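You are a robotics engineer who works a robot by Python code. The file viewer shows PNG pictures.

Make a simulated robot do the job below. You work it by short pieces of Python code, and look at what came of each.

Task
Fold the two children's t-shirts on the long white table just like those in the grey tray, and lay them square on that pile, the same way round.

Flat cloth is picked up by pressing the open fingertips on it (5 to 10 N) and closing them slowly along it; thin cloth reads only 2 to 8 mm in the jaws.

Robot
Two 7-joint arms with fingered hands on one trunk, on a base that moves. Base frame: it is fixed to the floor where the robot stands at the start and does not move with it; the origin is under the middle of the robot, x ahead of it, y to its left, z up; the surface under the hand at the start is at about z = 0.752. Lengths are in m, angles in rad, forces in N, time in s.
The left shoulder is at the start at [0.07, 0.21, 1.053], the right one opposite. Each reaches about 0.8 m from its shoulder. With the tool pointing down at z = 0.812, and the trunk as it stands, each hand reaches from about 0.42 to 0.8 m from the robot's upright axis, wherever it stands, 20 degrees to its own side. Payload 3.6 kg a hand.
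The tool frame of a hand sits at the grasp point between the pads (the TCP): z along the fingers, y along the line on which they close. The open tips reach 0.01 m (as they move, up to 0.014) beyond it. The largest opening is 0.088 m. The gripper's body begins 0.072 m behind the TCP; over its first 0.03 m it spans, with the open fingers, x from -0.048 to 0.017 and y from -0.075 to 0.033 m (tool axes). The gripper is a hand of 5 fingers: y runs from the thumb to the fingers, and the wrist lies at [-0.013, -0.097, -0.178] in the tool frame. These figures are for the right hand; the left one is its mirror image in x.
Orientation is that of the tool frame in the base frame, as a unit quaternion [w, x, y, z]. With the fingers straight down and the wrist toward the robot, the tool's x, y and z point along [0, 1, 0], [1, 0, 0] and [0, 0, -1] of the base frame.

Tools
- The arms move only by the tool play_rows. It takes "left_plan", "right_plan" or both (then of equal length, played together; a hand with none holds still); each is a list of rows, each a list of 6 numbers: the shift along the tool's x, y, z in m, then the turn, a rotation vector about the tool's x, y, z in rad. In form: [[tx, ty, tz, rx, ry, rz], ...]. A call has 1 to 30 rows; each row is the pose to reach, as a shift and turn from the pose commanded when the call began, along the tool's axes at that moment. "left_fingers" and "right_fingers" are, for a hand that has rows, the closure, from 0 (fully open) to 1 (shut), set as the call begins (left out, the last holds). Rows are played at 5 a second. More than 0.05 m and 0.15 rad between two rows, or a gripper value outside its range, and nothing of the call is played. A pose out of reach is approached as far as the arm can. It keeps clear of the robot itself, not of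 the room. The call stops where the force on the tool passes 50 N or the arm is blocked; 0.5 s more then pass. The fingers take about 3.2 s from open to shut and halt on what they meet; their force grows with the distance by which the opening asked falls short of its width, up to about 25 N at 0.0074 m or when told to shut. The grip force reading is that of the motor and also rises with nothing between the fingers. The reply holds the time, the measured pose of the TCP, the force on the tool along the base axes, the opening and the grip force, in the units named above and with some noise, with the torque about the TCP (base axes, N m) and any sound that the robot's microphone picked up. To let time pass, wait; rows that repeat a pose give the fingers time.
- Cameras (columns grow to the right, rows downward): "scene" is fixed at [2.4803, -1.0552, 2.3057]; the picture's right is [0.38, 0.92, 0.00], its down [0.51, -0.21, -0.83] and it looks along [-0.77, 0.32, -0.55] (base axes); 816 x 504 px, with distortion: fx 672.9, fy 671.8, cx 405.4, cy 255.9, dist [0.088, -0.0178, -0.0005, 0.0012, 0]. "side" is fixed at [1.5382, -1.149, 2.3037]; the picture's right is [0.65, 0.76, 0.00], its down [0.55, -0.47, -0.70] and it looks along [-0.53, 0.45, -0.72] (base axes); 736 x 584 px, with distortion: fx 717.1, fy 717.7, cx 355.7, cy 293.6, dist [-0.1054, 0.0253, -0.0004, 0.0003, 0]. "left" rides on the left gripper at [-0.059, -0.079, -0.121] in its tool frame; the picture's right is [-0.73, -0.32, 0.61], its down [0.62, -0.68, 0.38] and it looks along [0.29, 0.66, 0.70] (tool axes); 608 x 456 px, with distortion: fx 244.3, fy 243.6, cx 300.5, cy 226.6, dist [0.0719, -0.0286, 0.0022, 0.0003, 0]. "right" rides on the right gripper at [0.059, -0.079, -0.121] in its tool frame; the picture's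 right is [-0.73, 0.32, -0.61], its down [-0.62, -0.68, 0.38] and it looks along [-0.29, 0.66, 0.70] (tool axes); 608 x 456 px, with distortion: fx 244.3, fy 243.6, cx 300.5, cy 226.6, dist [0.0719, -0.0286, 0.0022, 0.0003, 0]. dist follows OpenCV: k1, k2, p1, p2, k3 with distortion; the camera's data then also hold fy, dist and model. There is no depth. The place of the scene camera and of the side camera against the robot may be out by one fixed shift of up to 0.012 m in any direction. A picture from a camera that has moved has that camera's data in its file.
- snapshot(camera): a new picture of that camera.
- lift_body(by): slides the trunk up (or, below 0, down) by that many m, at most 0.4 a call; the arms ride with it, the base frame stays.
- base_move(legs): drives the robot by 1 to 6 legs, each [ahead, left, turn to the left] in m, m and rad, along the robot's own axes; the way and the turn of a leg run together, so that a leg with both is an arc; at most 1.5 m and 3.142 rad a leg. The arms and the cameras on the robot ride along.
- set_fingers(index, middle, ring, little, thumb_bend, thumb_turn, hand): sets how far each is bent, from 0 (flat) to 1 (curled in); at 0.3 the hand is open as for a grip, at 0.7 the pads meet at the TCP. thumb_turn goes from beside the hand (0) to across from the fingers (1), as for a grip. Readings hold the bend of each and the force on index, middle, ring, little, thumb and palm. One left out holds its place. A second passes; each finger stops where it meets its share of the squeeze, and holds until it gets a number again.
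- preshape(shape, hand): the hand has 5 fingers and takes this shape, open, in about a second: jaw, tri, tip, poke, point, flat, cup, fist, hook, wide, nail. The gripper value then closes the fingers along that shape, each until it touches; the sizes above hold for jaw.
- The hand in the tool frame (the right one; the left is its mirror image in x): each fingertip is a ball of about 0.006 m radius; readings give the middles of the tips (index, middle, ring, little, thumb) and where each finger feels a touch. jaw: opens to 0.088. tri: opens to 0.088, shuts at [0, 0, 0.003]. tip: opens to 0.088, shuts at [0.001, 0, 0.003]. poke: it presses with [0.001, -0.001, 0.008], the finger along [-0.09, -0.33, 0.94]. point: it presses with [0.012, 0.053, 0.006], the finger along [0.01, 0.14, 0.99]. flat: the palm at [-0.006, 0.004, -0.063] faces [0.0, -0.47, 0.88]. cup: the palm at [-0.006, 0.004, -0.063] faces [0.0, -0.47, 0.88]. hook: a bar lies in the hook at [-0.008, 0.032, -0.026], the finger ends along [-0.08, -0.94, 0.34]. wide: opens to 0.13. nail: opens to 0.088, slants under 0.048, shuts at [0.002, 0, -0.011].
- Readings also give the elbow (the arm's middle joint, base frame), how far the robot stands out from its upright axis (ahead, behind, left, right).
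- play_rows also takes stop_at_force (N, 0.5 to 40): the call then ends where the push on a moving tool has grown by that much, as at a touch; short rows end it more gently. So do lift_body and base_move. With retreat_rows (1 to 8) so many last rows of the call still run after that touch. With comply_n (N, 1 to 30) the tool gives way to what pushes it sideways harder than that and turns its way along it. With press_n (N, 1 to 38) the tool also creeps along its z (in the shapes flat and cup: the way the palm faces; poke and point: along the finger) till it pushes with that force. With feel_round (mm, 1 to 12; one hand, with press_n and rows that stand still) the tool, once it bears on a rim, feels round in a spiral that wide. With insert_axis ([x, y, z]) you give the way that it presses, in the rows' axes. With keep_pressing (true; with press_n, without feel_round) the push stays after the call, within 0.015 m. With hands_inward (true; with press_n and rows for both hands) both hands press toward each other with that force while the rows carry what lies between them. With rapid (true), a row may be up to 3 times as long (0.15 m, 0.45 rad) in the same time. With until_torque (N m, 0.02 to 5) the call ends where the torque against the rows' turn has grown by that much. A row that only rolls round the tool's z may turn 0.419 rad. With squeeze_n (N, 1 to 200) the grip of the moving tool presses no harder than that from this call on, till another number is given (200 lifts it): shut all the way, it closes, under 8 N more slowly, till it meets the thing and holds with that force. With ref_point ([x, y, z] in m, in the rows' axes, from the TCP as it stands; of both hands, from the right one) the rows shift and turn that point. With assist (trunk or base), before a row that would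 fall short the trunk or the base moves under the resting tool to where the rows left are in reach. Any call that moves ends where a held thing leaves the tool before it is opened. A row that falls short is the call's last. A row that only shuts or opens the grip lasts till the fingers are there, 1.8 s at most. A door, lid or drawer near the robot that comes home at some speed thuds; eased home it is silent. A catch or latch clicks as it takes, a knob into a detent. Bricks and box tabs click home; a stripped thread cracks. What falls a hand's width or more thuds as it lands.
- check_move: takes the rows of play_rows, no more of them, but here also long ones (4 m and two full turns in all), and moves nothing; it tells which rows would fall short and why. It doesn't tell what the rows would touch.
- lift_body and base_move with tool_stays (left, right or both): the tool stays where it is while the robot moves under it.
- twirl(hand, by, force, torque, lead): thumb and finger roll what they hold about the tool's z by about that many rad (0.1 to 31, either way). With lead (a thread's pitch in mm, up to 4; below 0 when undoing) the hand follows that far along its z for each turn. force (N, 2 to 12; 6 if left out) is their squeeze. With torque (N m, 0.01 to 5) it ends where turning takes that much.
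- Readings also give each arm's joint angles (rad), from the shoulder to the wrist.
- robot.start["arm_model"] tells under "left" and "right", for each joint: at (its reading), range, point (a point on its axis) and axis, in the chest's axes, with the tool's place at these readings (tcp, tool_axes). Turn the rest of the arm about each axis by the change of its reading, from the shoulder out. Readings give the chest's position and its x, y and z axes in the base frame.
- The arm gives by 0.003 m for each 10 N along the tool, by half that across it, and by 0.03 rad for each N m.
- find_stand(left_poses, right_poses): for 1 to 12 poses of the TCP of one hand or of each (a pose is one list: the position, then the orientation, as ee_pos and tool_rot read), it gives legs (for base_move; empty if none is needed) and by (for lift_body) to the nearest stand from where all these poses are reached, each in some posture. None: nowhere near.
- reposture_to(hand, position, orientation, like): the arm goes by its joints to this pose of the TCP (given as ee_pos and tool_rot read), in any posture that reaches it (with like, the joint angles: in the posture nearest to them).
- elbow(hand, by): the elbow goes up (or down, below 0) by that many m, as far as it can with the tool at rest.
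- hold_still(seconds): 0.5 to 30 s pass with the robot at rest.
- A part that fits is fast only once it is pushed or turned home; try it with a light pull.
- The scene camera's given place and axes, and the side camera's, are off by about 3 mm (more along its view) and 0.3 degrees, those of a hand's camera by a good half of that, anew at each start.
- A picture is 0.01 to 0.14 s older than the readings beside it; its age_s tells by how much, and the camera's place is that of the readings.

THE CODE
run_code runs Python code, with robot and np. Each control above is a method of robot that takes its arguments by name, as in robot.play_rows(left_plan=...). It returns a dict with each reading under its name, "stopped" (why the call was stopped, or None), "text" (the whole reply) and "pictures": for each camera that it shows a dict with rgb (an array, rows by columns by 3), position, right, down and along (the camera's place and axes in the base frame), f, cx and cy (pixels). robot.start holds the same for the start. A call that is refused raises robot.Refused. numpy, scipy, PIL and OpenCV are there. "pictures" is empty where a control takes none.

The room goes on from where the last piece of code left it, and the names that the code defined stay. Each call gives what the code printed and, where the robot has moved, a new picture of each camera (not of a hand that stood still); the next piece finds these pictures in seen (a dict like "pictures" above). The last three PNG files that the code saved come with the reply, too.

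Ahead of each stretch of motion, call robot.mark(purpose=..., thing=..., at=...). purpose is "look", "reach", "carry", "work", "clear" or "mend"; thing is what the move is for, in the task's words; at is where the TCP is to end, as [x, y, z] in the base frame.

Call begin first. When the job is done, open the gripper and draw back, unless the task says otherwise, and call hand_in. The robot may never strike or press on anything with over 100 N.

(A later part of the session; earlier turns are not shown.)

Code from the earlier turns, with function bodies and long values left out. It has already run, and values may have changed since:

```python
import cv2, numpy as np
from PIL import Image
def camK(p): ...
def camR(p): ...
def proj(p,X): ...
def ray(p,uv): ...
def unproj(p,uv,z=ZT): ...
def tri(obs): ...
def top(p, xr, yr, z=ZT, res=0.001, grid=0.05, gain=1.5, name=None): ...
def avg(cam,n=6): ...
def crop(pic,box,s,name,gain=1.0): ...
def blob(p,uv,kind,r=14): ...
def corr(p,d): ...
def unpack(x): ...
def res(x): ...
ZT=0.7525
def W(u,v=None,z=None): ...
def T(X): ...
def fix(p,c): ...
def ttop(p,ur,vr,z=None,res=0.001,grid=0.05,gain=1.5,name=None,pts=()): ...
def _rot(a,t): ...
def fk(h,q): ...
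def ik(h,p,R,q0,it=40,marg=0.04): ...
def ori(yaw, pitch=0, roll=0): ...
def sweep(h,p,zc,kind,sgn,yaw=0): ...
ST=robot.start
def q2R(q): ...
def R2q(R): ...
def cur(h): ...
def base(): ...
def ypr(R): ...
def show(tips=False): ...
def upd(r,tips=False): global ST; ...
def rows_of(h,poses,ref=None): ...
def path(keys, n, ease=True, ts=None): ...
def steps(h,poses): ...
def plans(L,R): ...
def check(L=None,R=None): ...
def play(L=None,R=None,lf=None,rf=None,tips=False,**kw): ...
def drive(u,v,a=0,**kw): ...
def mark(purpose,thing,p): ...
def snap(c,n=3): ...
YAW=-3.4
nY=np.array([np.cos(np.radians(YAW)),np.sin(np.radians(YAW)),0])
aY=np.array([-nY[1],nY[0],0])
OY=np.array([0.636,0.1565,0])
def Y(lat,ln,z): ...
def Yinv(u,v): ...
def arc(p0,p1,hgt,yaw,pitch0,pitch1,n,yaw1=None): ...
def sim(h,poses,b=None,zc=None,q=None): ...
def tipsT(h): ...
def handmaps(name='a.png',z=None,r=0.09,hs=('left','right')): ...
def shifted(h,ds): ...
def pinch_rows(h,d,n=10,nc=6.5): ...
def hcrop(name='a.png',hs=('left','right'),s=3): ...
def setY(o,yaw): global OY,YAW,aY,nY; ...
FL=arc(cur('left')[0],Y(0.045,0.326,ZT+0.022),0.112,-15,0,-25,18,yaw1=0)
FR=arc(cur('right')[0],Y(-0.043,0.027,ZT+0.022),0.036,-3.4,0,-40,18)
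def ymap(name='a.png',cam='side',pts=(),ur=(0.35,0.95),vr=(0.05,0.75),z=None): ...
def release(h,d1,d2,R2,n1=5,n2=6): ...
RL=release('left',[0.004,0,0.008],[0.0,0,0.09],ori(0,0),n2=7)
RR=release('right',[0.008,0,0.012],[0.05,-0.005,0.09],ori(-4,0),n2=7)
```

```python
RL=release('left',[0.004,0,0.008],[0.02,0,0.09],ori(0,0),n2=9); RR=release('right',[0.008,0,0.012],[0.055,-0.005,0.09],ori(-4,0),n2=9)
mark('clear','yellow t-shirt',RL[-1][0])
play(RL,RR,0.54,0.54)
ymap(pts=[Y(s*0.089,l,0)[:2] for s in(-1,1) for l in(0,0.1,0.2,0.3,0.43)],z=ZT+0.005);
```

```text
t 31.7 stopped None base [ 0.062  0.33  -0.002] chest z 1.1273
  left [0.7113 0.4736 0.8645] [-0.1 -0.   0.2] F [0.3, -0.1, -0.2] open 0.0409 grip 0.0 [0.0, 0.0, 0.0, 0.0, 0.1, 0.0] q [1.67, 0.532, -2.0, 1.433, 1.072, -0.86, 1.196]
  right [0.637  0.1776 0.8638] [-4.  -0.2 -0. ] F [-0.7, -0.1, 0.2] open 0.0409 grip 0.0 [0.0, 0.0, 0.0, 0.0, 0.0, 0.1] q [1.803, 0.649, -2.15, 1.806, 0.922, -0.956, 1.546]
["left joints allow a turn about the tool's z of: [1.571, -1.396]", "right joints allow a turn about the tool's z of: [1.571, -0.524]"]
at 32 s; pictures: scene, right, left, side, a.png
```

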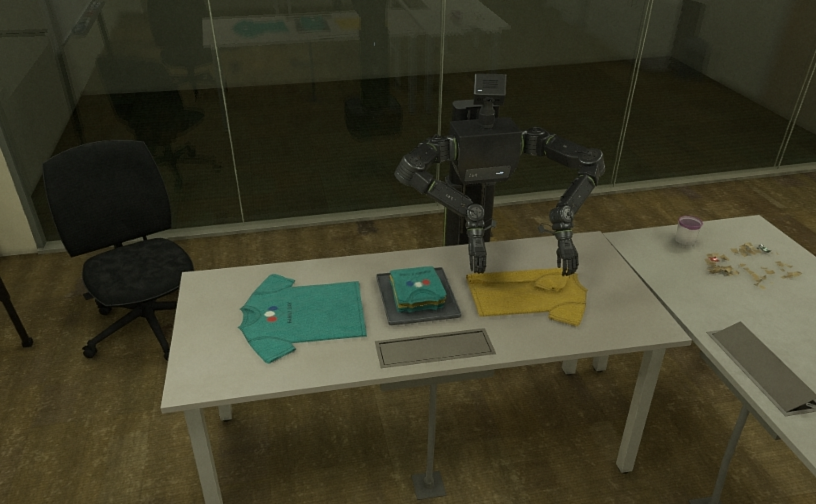

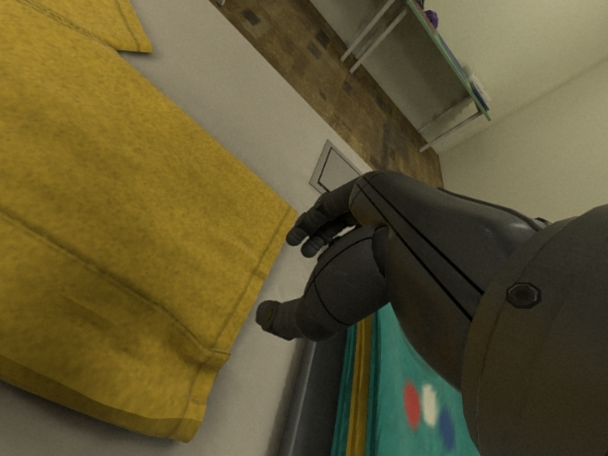

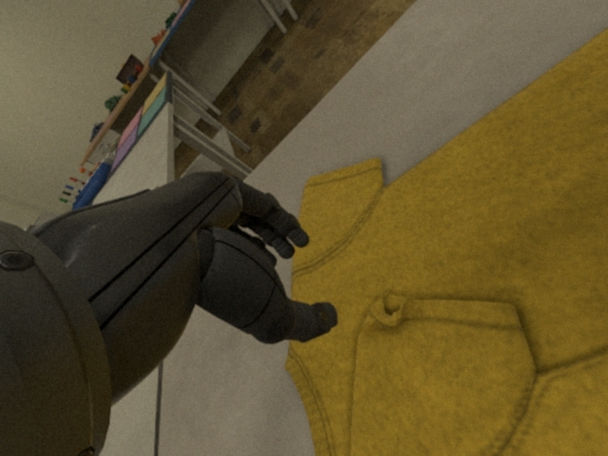

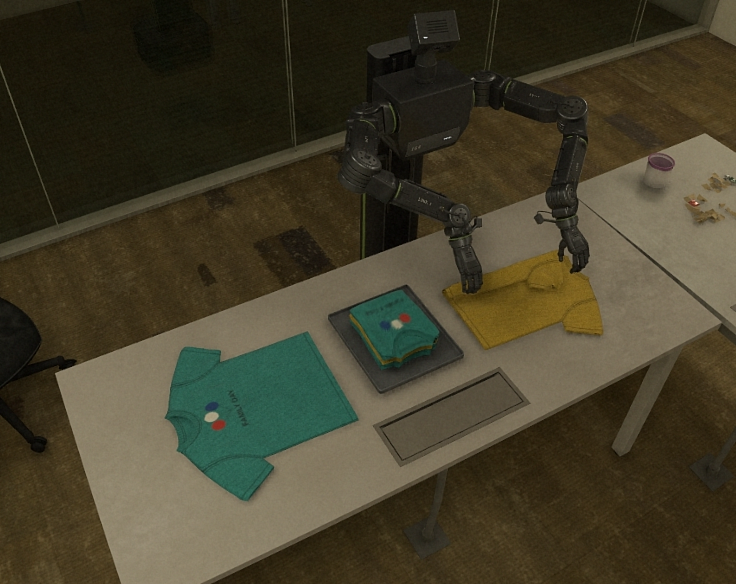

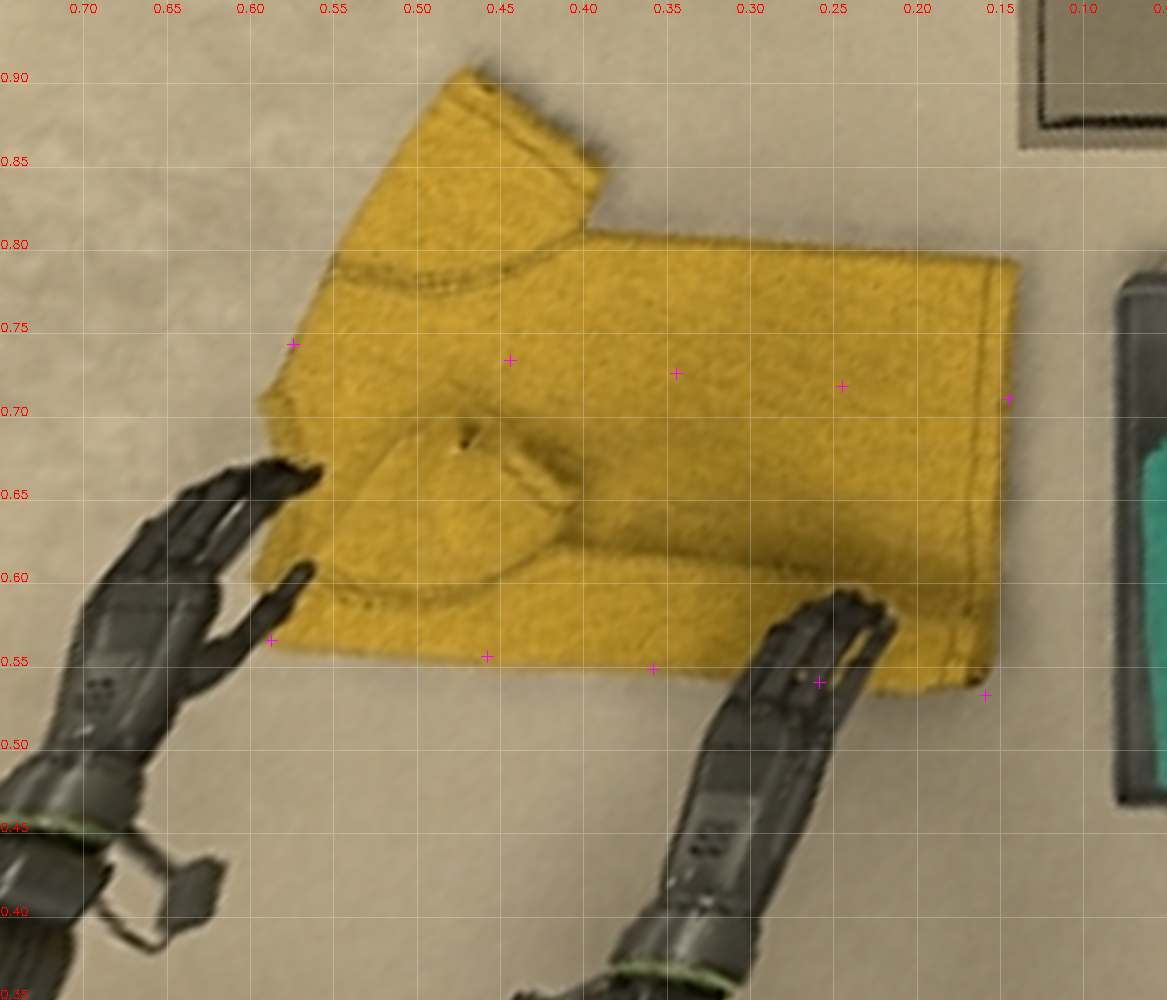

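```python
l=avg('left',3); r_=avg('right',3)
crop(l,(320,250,560,440),5,'a.png',1.9); crop(r_,(0,200,300,456),4.5,'b.png',1.7)
ttop(r_,(0.48,0.82),(0.1,0.42),res=0.0004,grid=0.02,z=ZT+0.007,name='c.png');
```

```text
at 32 s; pictures: a.png, b.png, c.png
```

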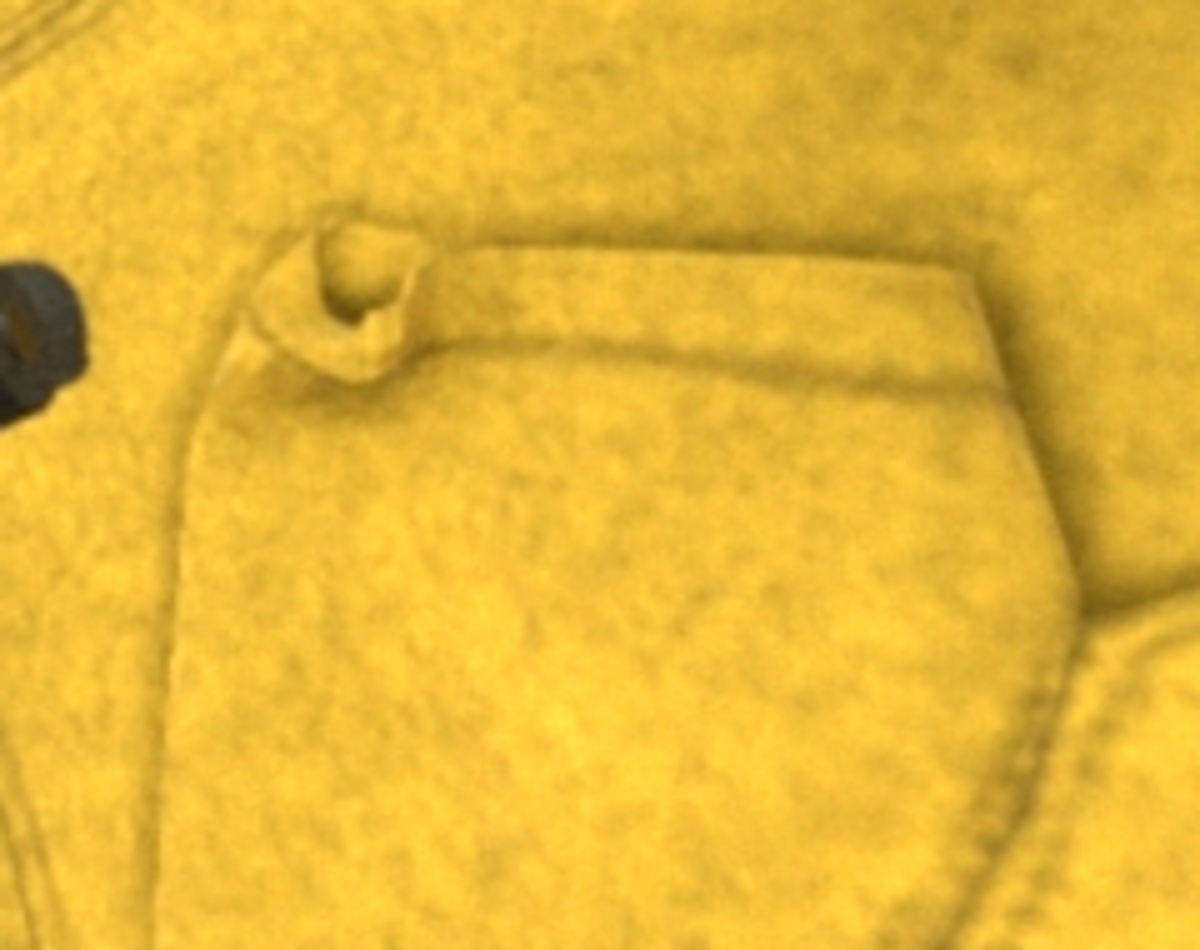

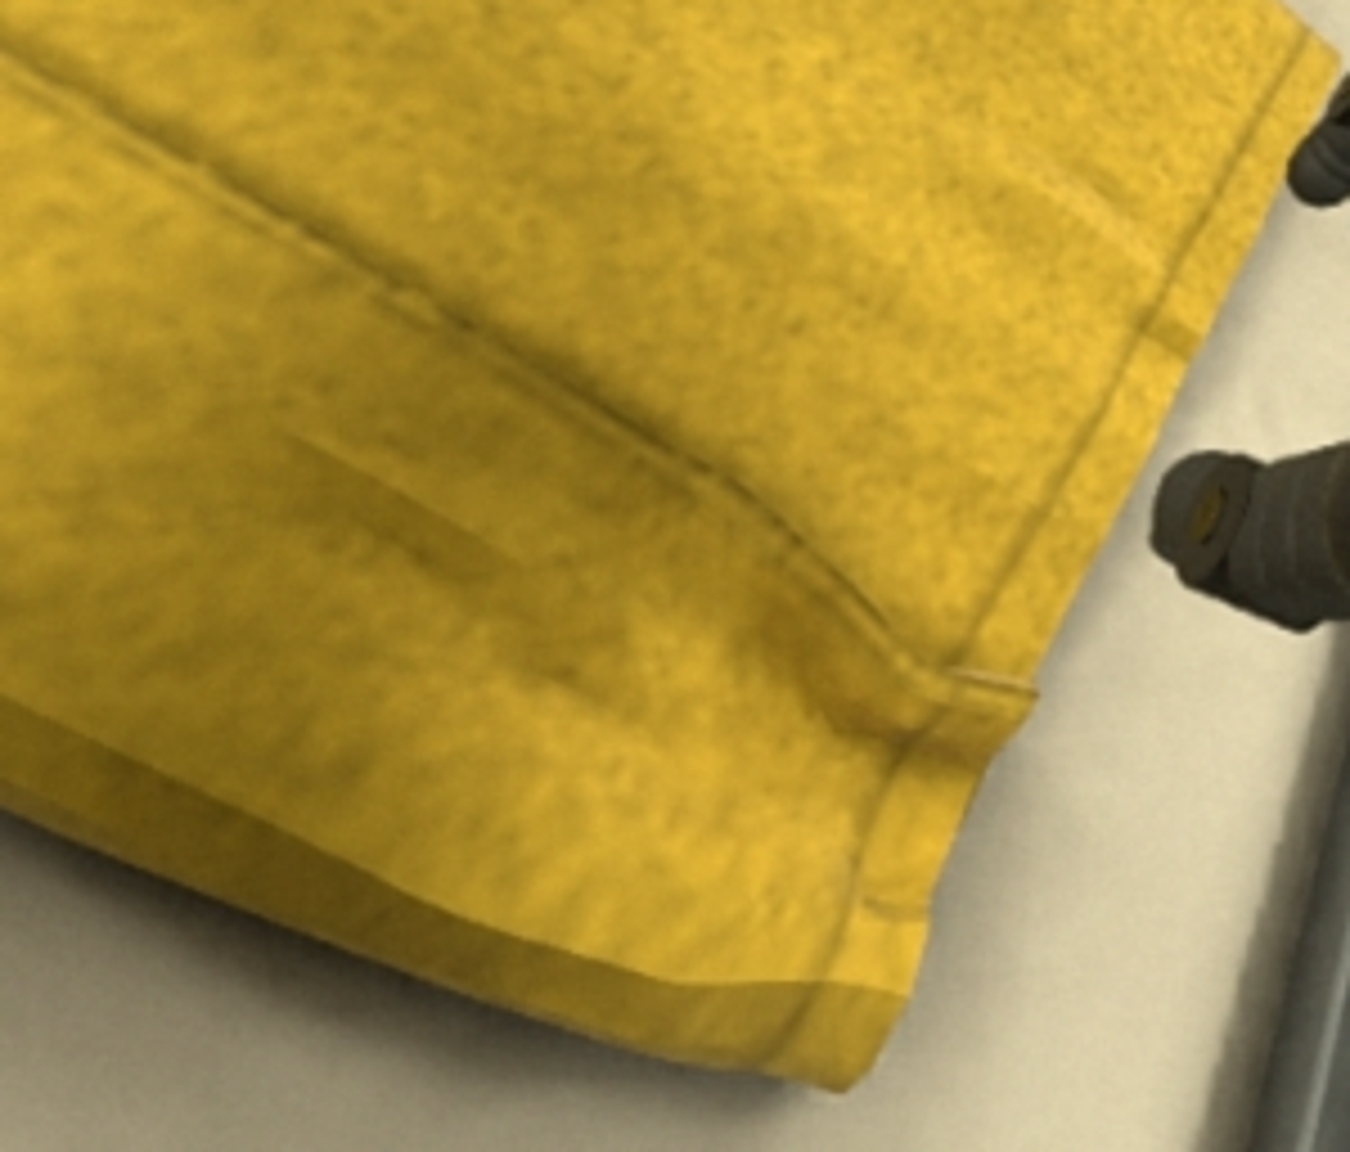

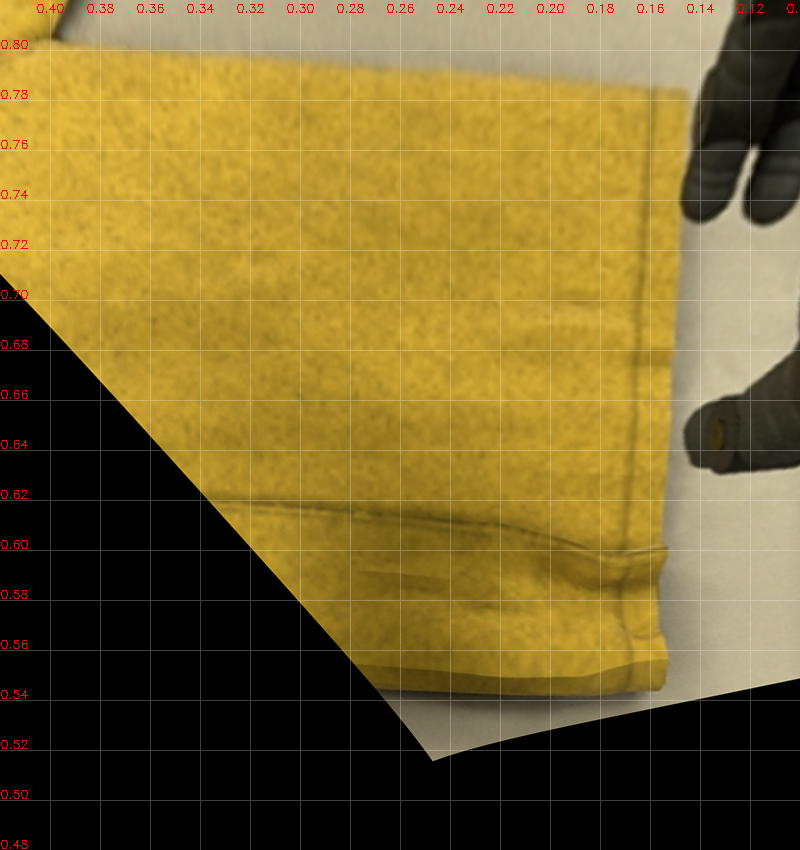

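```python
gL=(np.array([0.884,0.452,ZT+0.026]),ori(-20)); gR=(Y(0.1555,0.026,ZT+0.024),ori(YAW))
mark('reach','yellow t-shirt',gL[0])
drive(0.19,0.32,0)
AL=path([cur('left'),(gL[0]+[-0.008,0.003,0.035],ori(-16)),gL],6); AR=path([cur('right'),(gR[0]+[-0.002,0,0.035],gR[1]),gR],6)
FL=arc(Y(0.218,0.326,ZT+0.01),Y(-0.045,0.326,ZT+0.025),0.112,-20,0,35,18,yaw1=-5)
FR=arc(Y(0.134,0.026,ZT+0.01),Y(0.039,0.026,ZT+0.02),0.036,YAW,0,45,18)
t=robot.check_move(**plans(AL+FL,AR+FR))['text']; print(t[:600])
if 'would fall short' not in t:
    play(AL,AR); handmaps()
```

```text
t 33.5 stopped None base [0.189 0.323 0.004] chest z 1.1273
  left [0.8402 0.4628 0.8635] [-0.2 -0.2  0.1] F [-0.2, -0.1, 0.3] open 0.0409 grip 0.1 [0.1, 0.0, 0.0, 0.1, 0.1, 0.1] q [1.67, 0.531, -1.998, 1.429, 1.073, -0.86, 1.192]
  right [0.7656 0.1671 0.863 ] [-4.  -0.3 -0. ] F [-0.4, 0.0, 0.2] open 0.0409 grip 0.1 [0.0, 0.0, 0.0, 0.0, 0.1, 0.0] q [1.803, 0.648, -2.15, 1.805, 0.925, -0.956, 1.545]
every row is in reach
left fingertips at the last pose, as now bent (base frame): [[0.709, 0.332, 0.79], [0.714, 0.345, 0.791], [0.717, 0.359, 0.793], [0.716, 0.373, 0.802], [0.669, 0.35, 0.76]]
right fingertips at the last pose, as now bent (base frame): [[0.705, 0.032, 0.789], [0.702, 0.018, 0.79], [0.695, 0.006, 0.791], [0.686, -0.005, 0.8], [0.667, 0.038, 0.752]]
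t 35.3 stopped None base [0.189 0.323 0.004] chest z 1.1275
  left [0.8839 0.4516 0.7789] [-19.7   0.1   0.1] F [0.1, 0.1, 0.2] open 0.0409 grip 0.1 [0.1, 0.0, 0.0, 0.0, 0.1, 0.0] q [1.412, 0.368, -1.913, 0.932, 1.428, -0.538, 0.403]
  right [0.7784 0.1661 0.7769] [-4.5  0.2 -0.1] F [0.1, 0.0, 0.1] open 0.0409 grip 0.1 [0.1, 0.0, 0.1, 0.0, 0.0, 0.1] q [1.599, 0.567, -2.175, 1.625, 0.745, -0.857, 1.646]
["left joints allow a turn about the tool's z of: [0.0, -1.222]", "right joints allow a turn about the tool's z of: [1.571, -0.698]"]
at 35 s; pictures: scene, right, left, side, a.png
```

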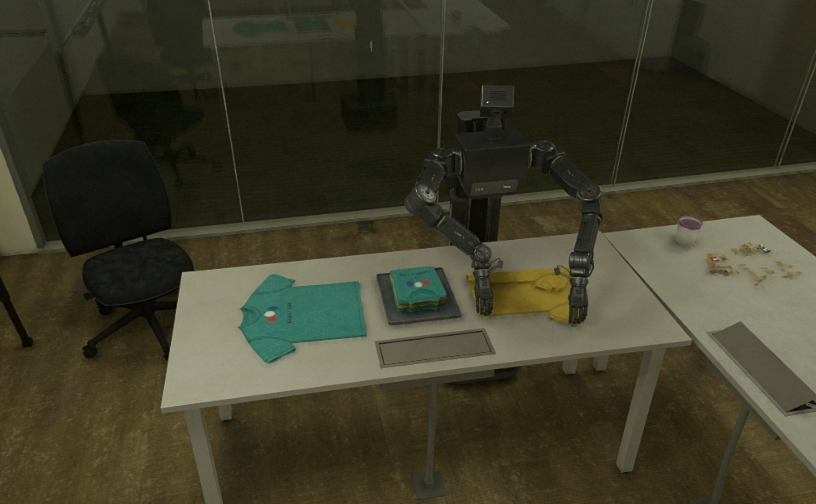

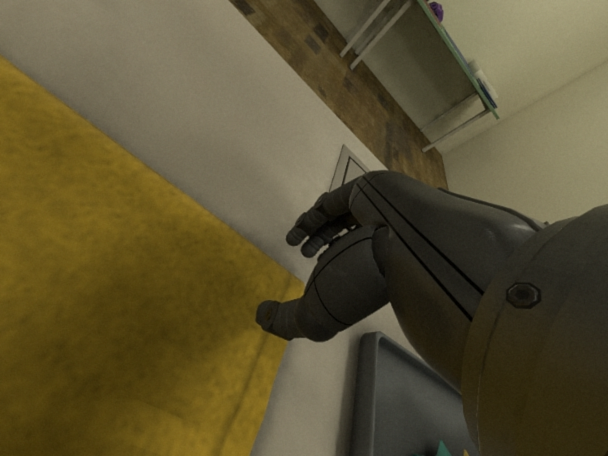

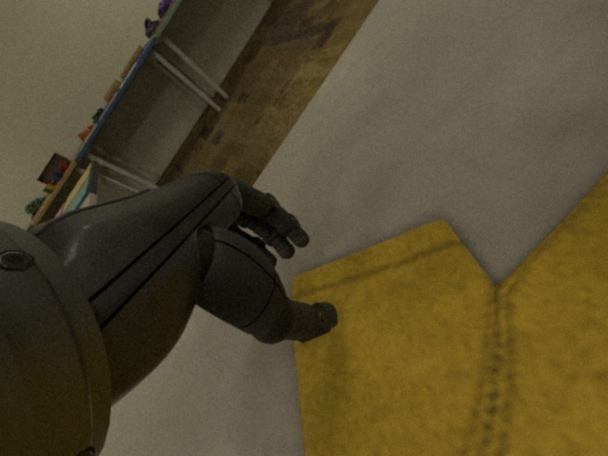

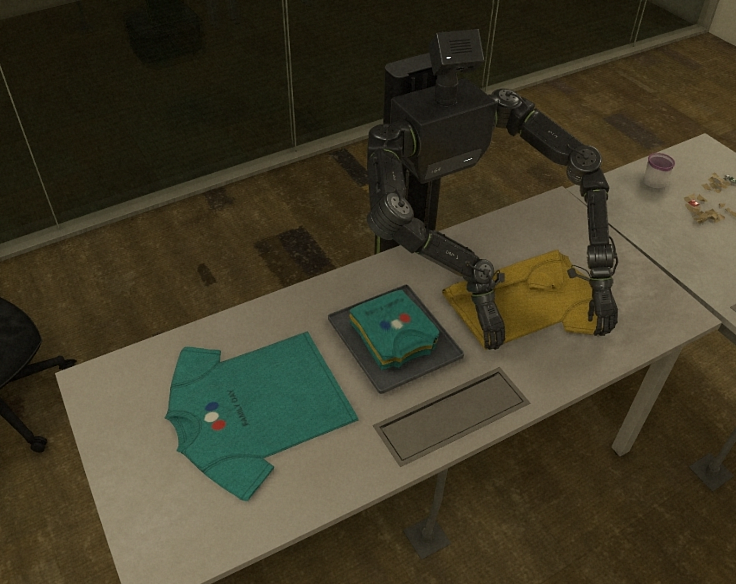

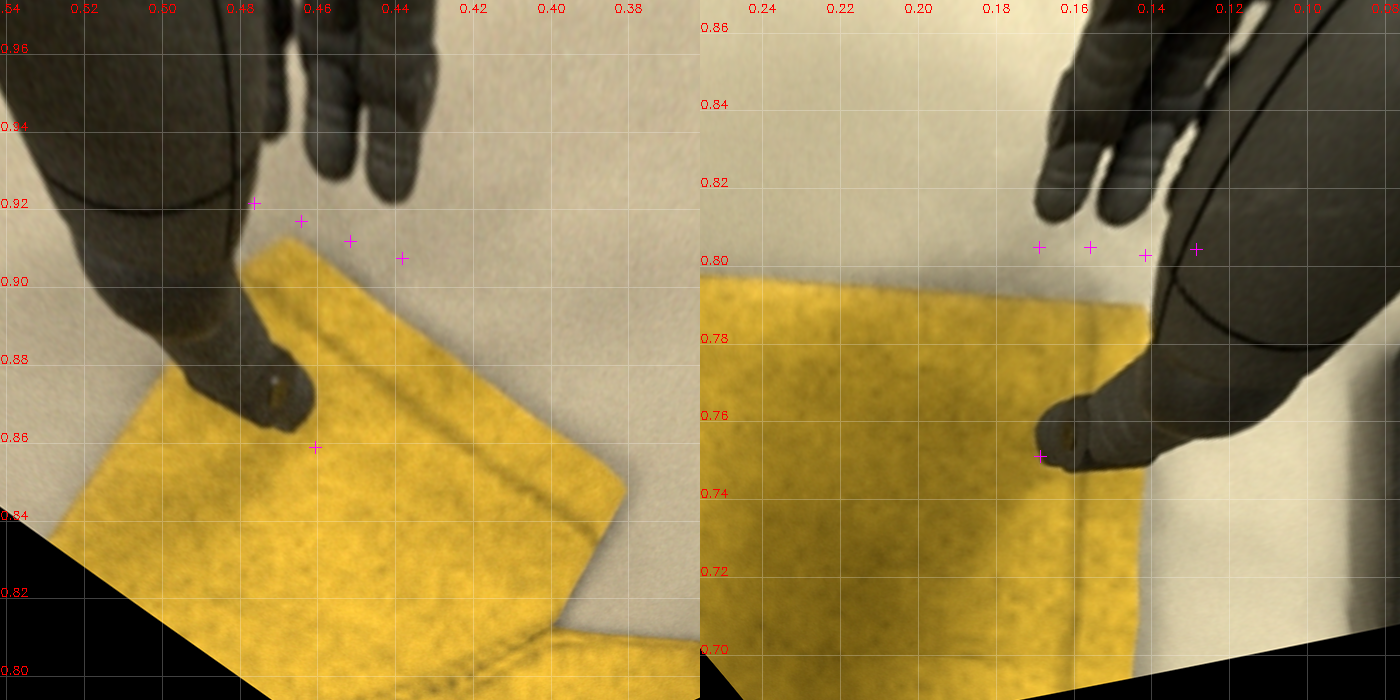

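```python
def down_rows(h,z,n=8,dxy=(0,0)):
    p,R=cur(h); d=np.array([dxy[0],dxy[1],z-p[2]]); return [(p+d*k,R) for k in ([0.45,0.8,0.95]+[1]*(n-3))]
def pressdown(z=0.7665,dl=(0,0),dr=(0,0),n=8,F=6,hs=('left','right')):
    return play(down_rows('left',z,n,dl) if 'left' in hs else None,down_rows('right',z,n,dr) if 'right' in hs else None,press_n=F)
mark('reach','yellow t-shirt',[0.884,0.452,0.7625])
pressdown()
if min(ST['left_force'][2],ST['right_force'][2])>3.5:
    mark('work','yellow t-shirt',[0.864,0.459,0.7625])
    play(pinch_rows('left',-0.020,9),pinch_rows('right',-0.020,9),1.0,1.0,press_n=6); hcrop('b.png')
    ymap(pts=[Y(s*0.089,l,0)[:2] for s in(-1,1) for l in(0,0.1,0.2,0.3,0.43)],z=ZT+0.005);
```

```text
t 37.2 stopped None base [0.189 0.323 0.004] chest z 1.1277
  left [0.883  0.4517 0.7627] [-19.7   0.1   0.1] F [0.5, 0.3, 7.0] open 0.0403 grip 0.0 [0.1, 0.0, 0.1, 0.1, 0.1, 0.1] q [1.367, 0.342, -1.895, 0.869, 1.44, -0.52, 0.36]
  right [0.7781 0.1664 0.7628] [-4.5  0.2  0. ] F [0.0, 0.2, 7.3] open 0.0405 grip 0.1 [0.1, 0.0, 0.1, 0.1, 0.0, 0.0] q [1.559, 0.553, -2.169, 1.585, 0.726, -0.838, 1.651]
["left joints allow a turn about the tool's z of: [0.0, 0.0]", "right joints allow a turn about the tool's z of: [1.571, -0.698]"]
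t 39.7 stopped None base [0.189 0.323 0.004] chest z 1.1276
  left [0.8652 0.4584 0.7638] [-19.7   0.4   0. ] F [1.0, -1.2, 7.3] open 0.0 grip 9.2 [0.0, 0.2, 0.0, 0.1, 0.0, 0.0] q [1.398, 0.422, -1.936, 1.031, 1.311, -0.508, 0.527]
  right [0.7584 0.1678 0.7634] [-4.6  0.3  0. ] F [-0.2, 0.0, 8.4] open 0.0 grip 25.1 [0.1, 0.0, 0.0, 0.0, 0.0, 0.0] q [1.555, 0.59, -2.162, 1.677, 0.667, -0.892, 1.703]
["left joints allow a turn about the tool's z of: [0.0, -1.396]", "right joints allow a turn about the tool's z of: [1.571, -0.698]"]
at 40 s; pictures: scene, right, left, side, b.png, a.png
```

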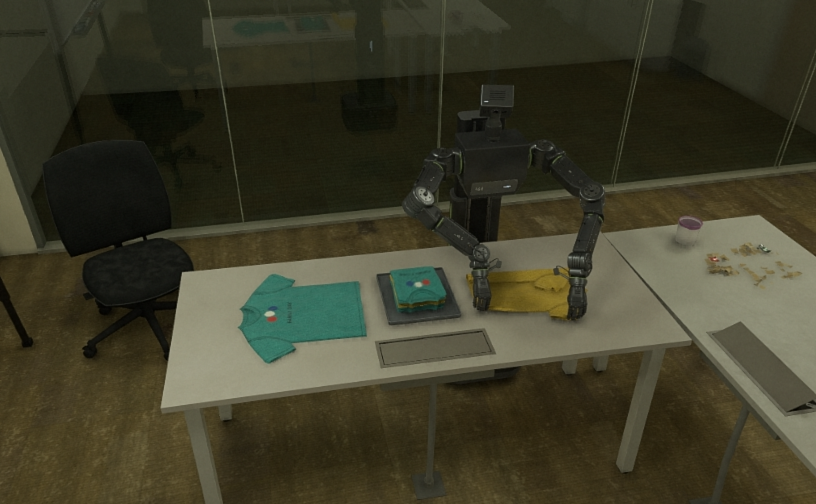

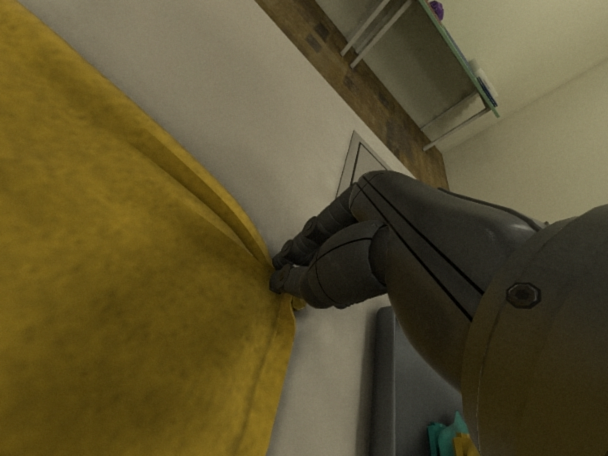

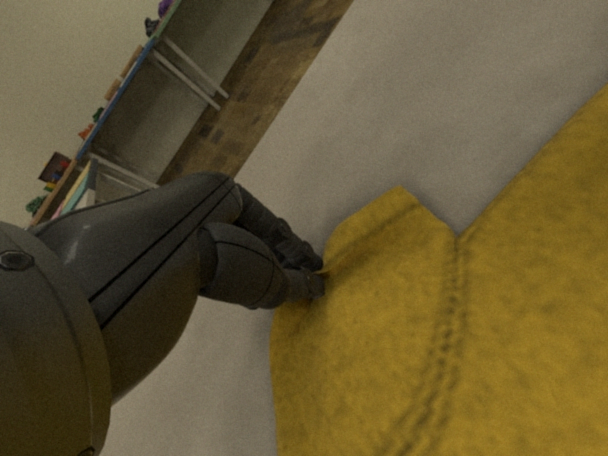

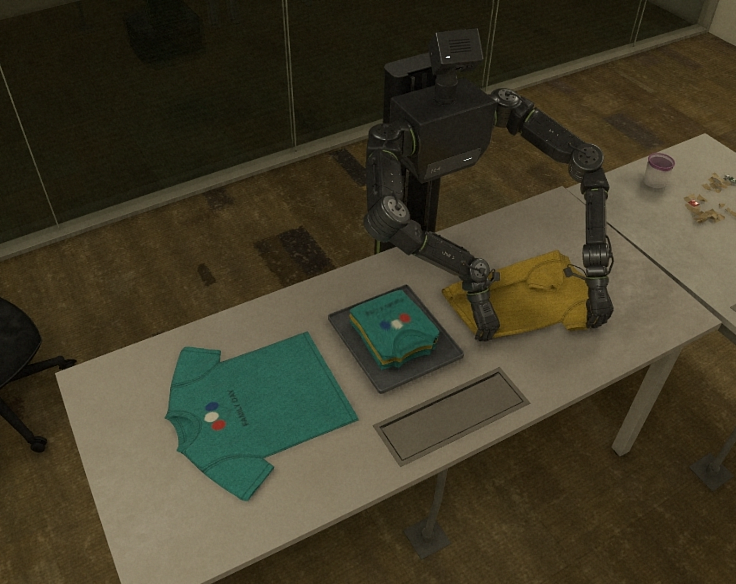

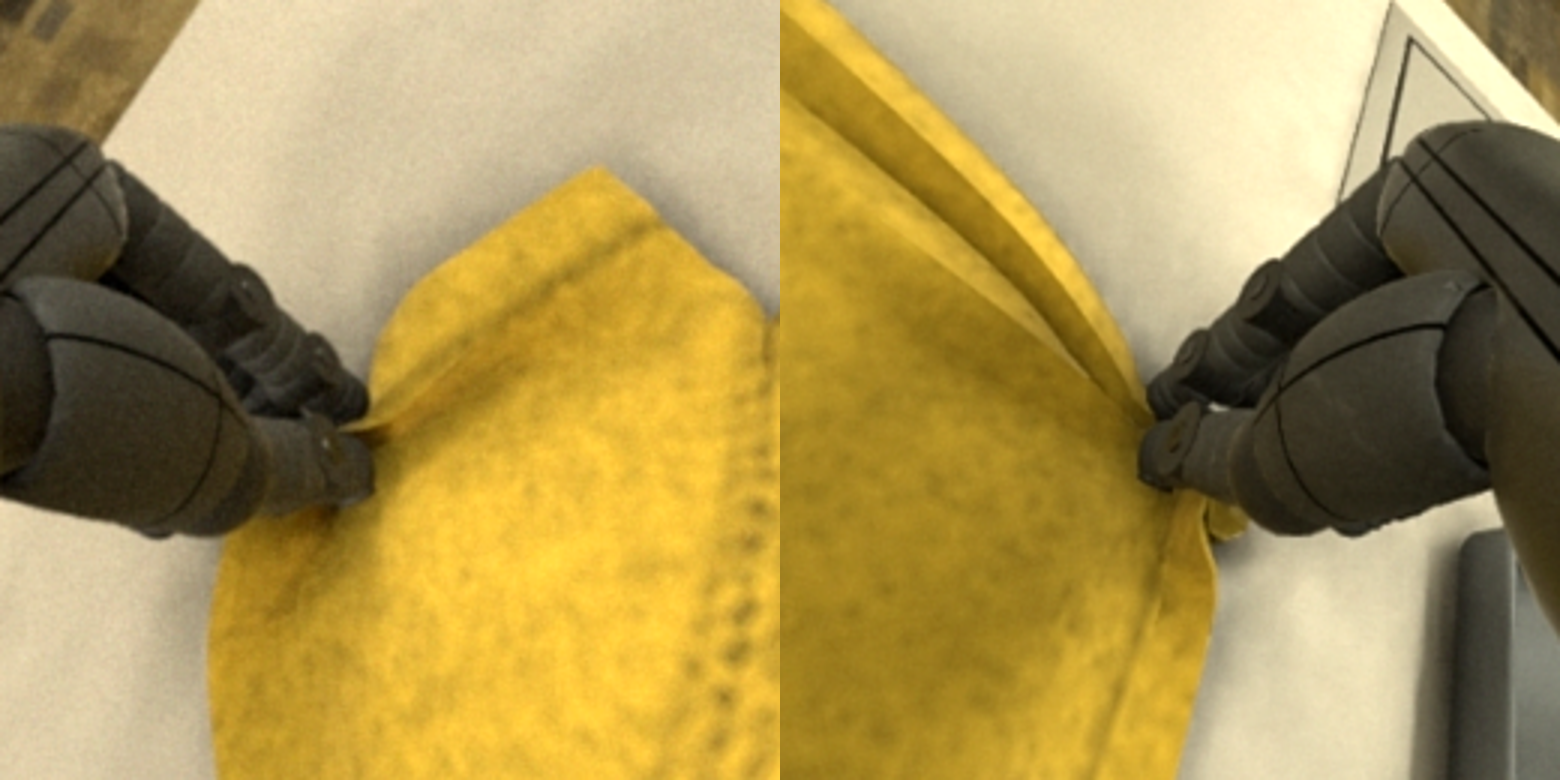

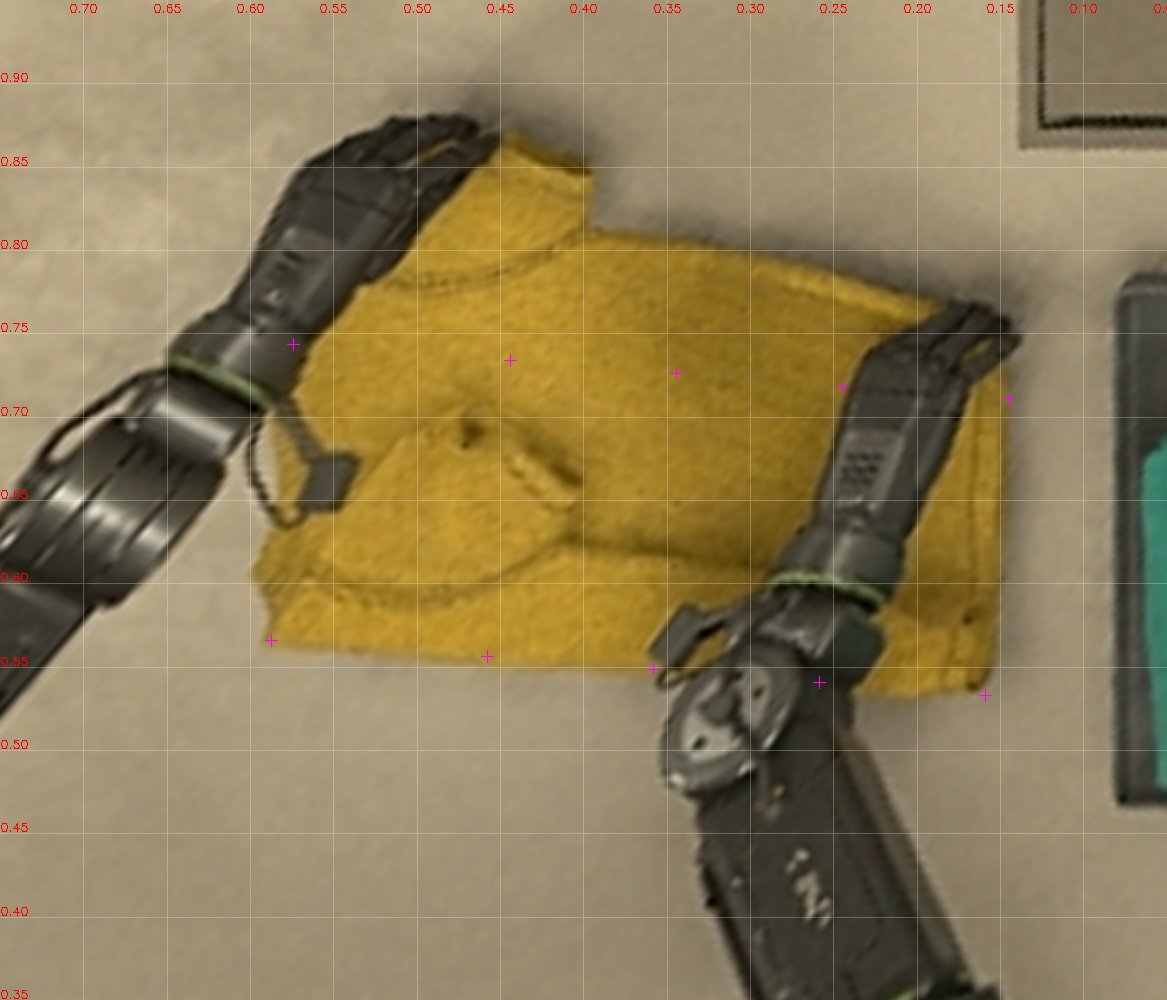

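```python
print(Yinv(*cur('left')[0][:2]),Yinv(*cur('right')[0][:2]))
FL=arc(cur('left')[0],Y(-0.046,0.324,ZT+0.026),0.112,-20,0,45,18,yaw1=3)
FR=arc(cur('right')[0],Y(0.037,0.025,ZT+0.021),0.036,-4.5,0,50,18)
t=robot.check_move(**plans(FL,FR))['text']; print(t[:300], steps('left',FL),steps('right',FR))
if 'would fall short' not in t:
    mark('work','yellow t-shirt',FL[-1][0])
    play(FL,FR)
    ttop(fix(robot.snapshot(camera='side')['pictures']['side'],'side'),(0.35,0.95),(0.05,0.75),res=0.0006,name='a.png',pts=[Y(s*0.089,l,0)[:2] for s in(-1,1) for l in(0,0.1,0.2,0.3,0.43)],z=ZT+0.007);
```

```text
[0.219  0.3241] [0.1348 0.0262]
every row is in reach
left fingertips at the last pose, as now bent (base frame): [[0.692, 0.337, 0.775], [0.695, 0.351, 0.774], [0.691, 0.366, 0.775], [0.687, 0.38, 0.783], [0.685, 0.344, 0.767]]
right fingertips at the last pose, as now bent (base frame): [[0.689, 0.036, 0.771], [0.682, 0.021, 0.7 (np.float64(0.03031243995212555), 0.1363220275989464) (np.float64(0.011249795631731637), 0.13489034304072414)
t 44.5 stopped None base [0.189 0.323 0.004] chest z 1.1267
  left [0.6002 0.4804 0.7766] [ 2.7 44.5 -0.2] F [1.3, 0.0, -0.8] open 0.0 grip 24.7 [0.1, 0.1, 0.0, 0.0, 0.0, 0.1] q [0.244, 0.888, -1.319, 2.178, -1.026, -1.325, 1.745]
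  right [0.6609 0.1737 0.7711] [-4.3 49.9  0. ] F [-0.5, -0.2, 2.5] open 0.0 grip 25.5 [0.0, 0.0, 0.1, 0.1, 0.0, 0.1] q [0.443, 0.77, -1.417, 1.969, -1.009, -1.347, 1.829]
["left joints allow a turn about the tool's z of: [4.189, -1.396]", "right joints allow a turn about the tool's z of: [1.396, -4.363]"]
at 45 s; pictures: scene, right, left, side, a.png
```

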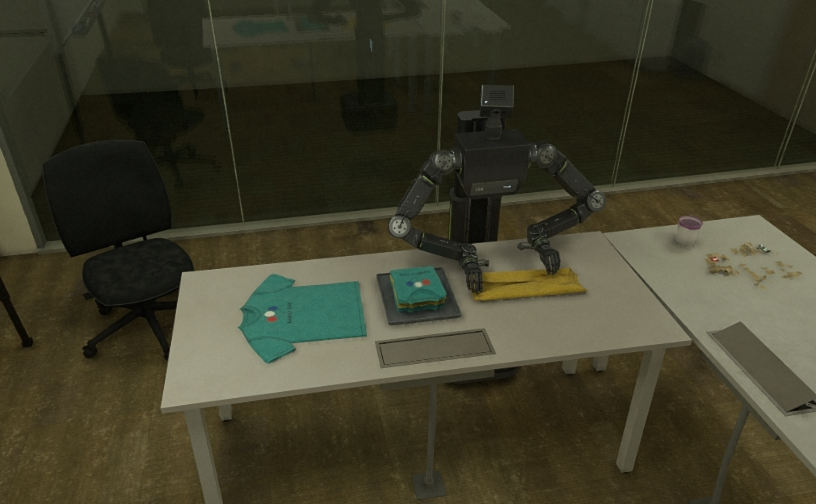

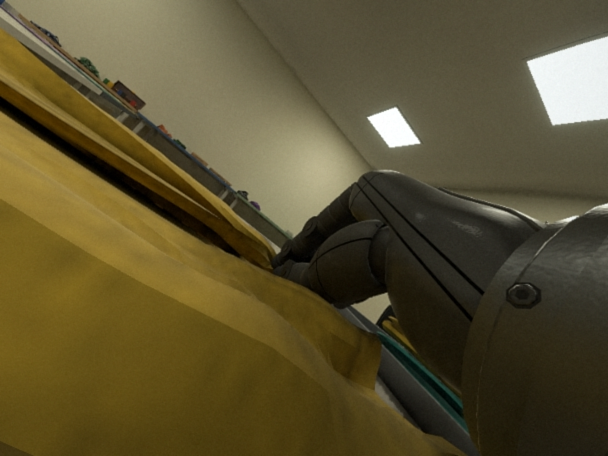

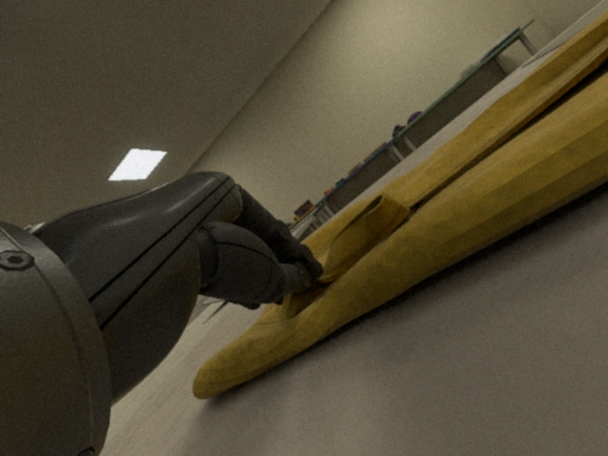

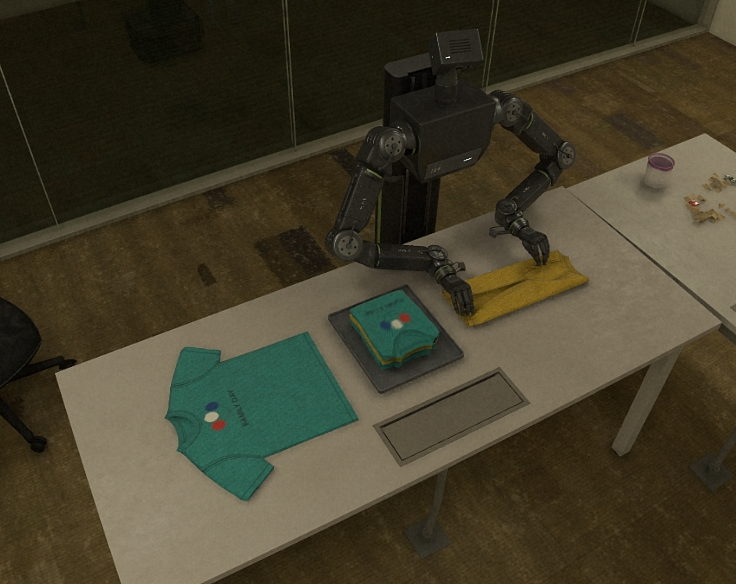

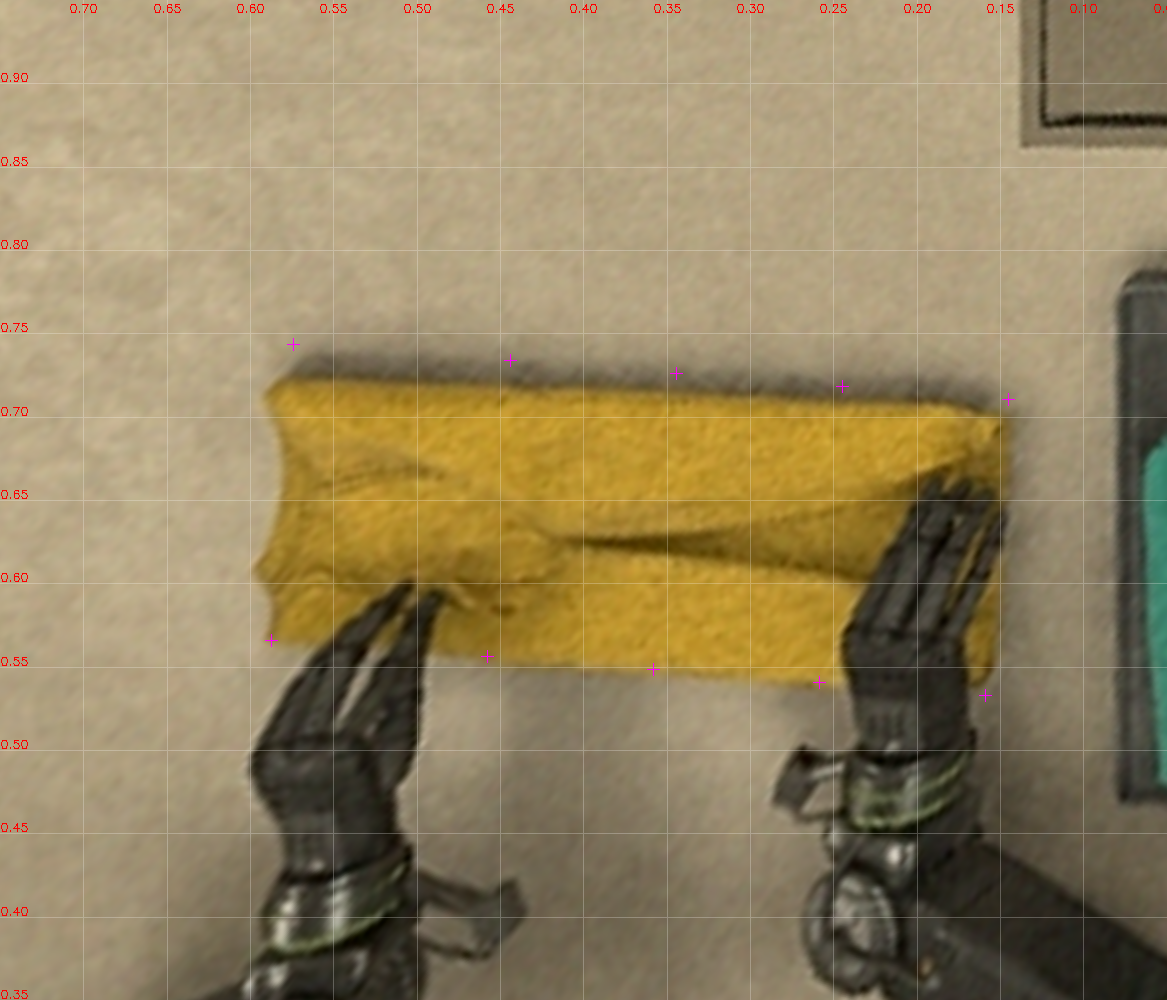

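```python
S=snap('side',3); C=snap('scene',3)
pts=[Y(s*0.089,l,0)[:2] for s in(-1,1) for l in(0,0.1,0.2,0.3,0.43)]
Image.fromarray(np.vstack([ttop(p,(0.5,0.8),(0.1,0.65),res=0.0005,pts=pts,z=ZT+0.008,gain=1.4) for p in(S,C)])).save('a.png')
crop(S,(430,225,610,340),7,'b.png',1.8)
```

```text
at 52 s; pictures: a.png, b.png
```

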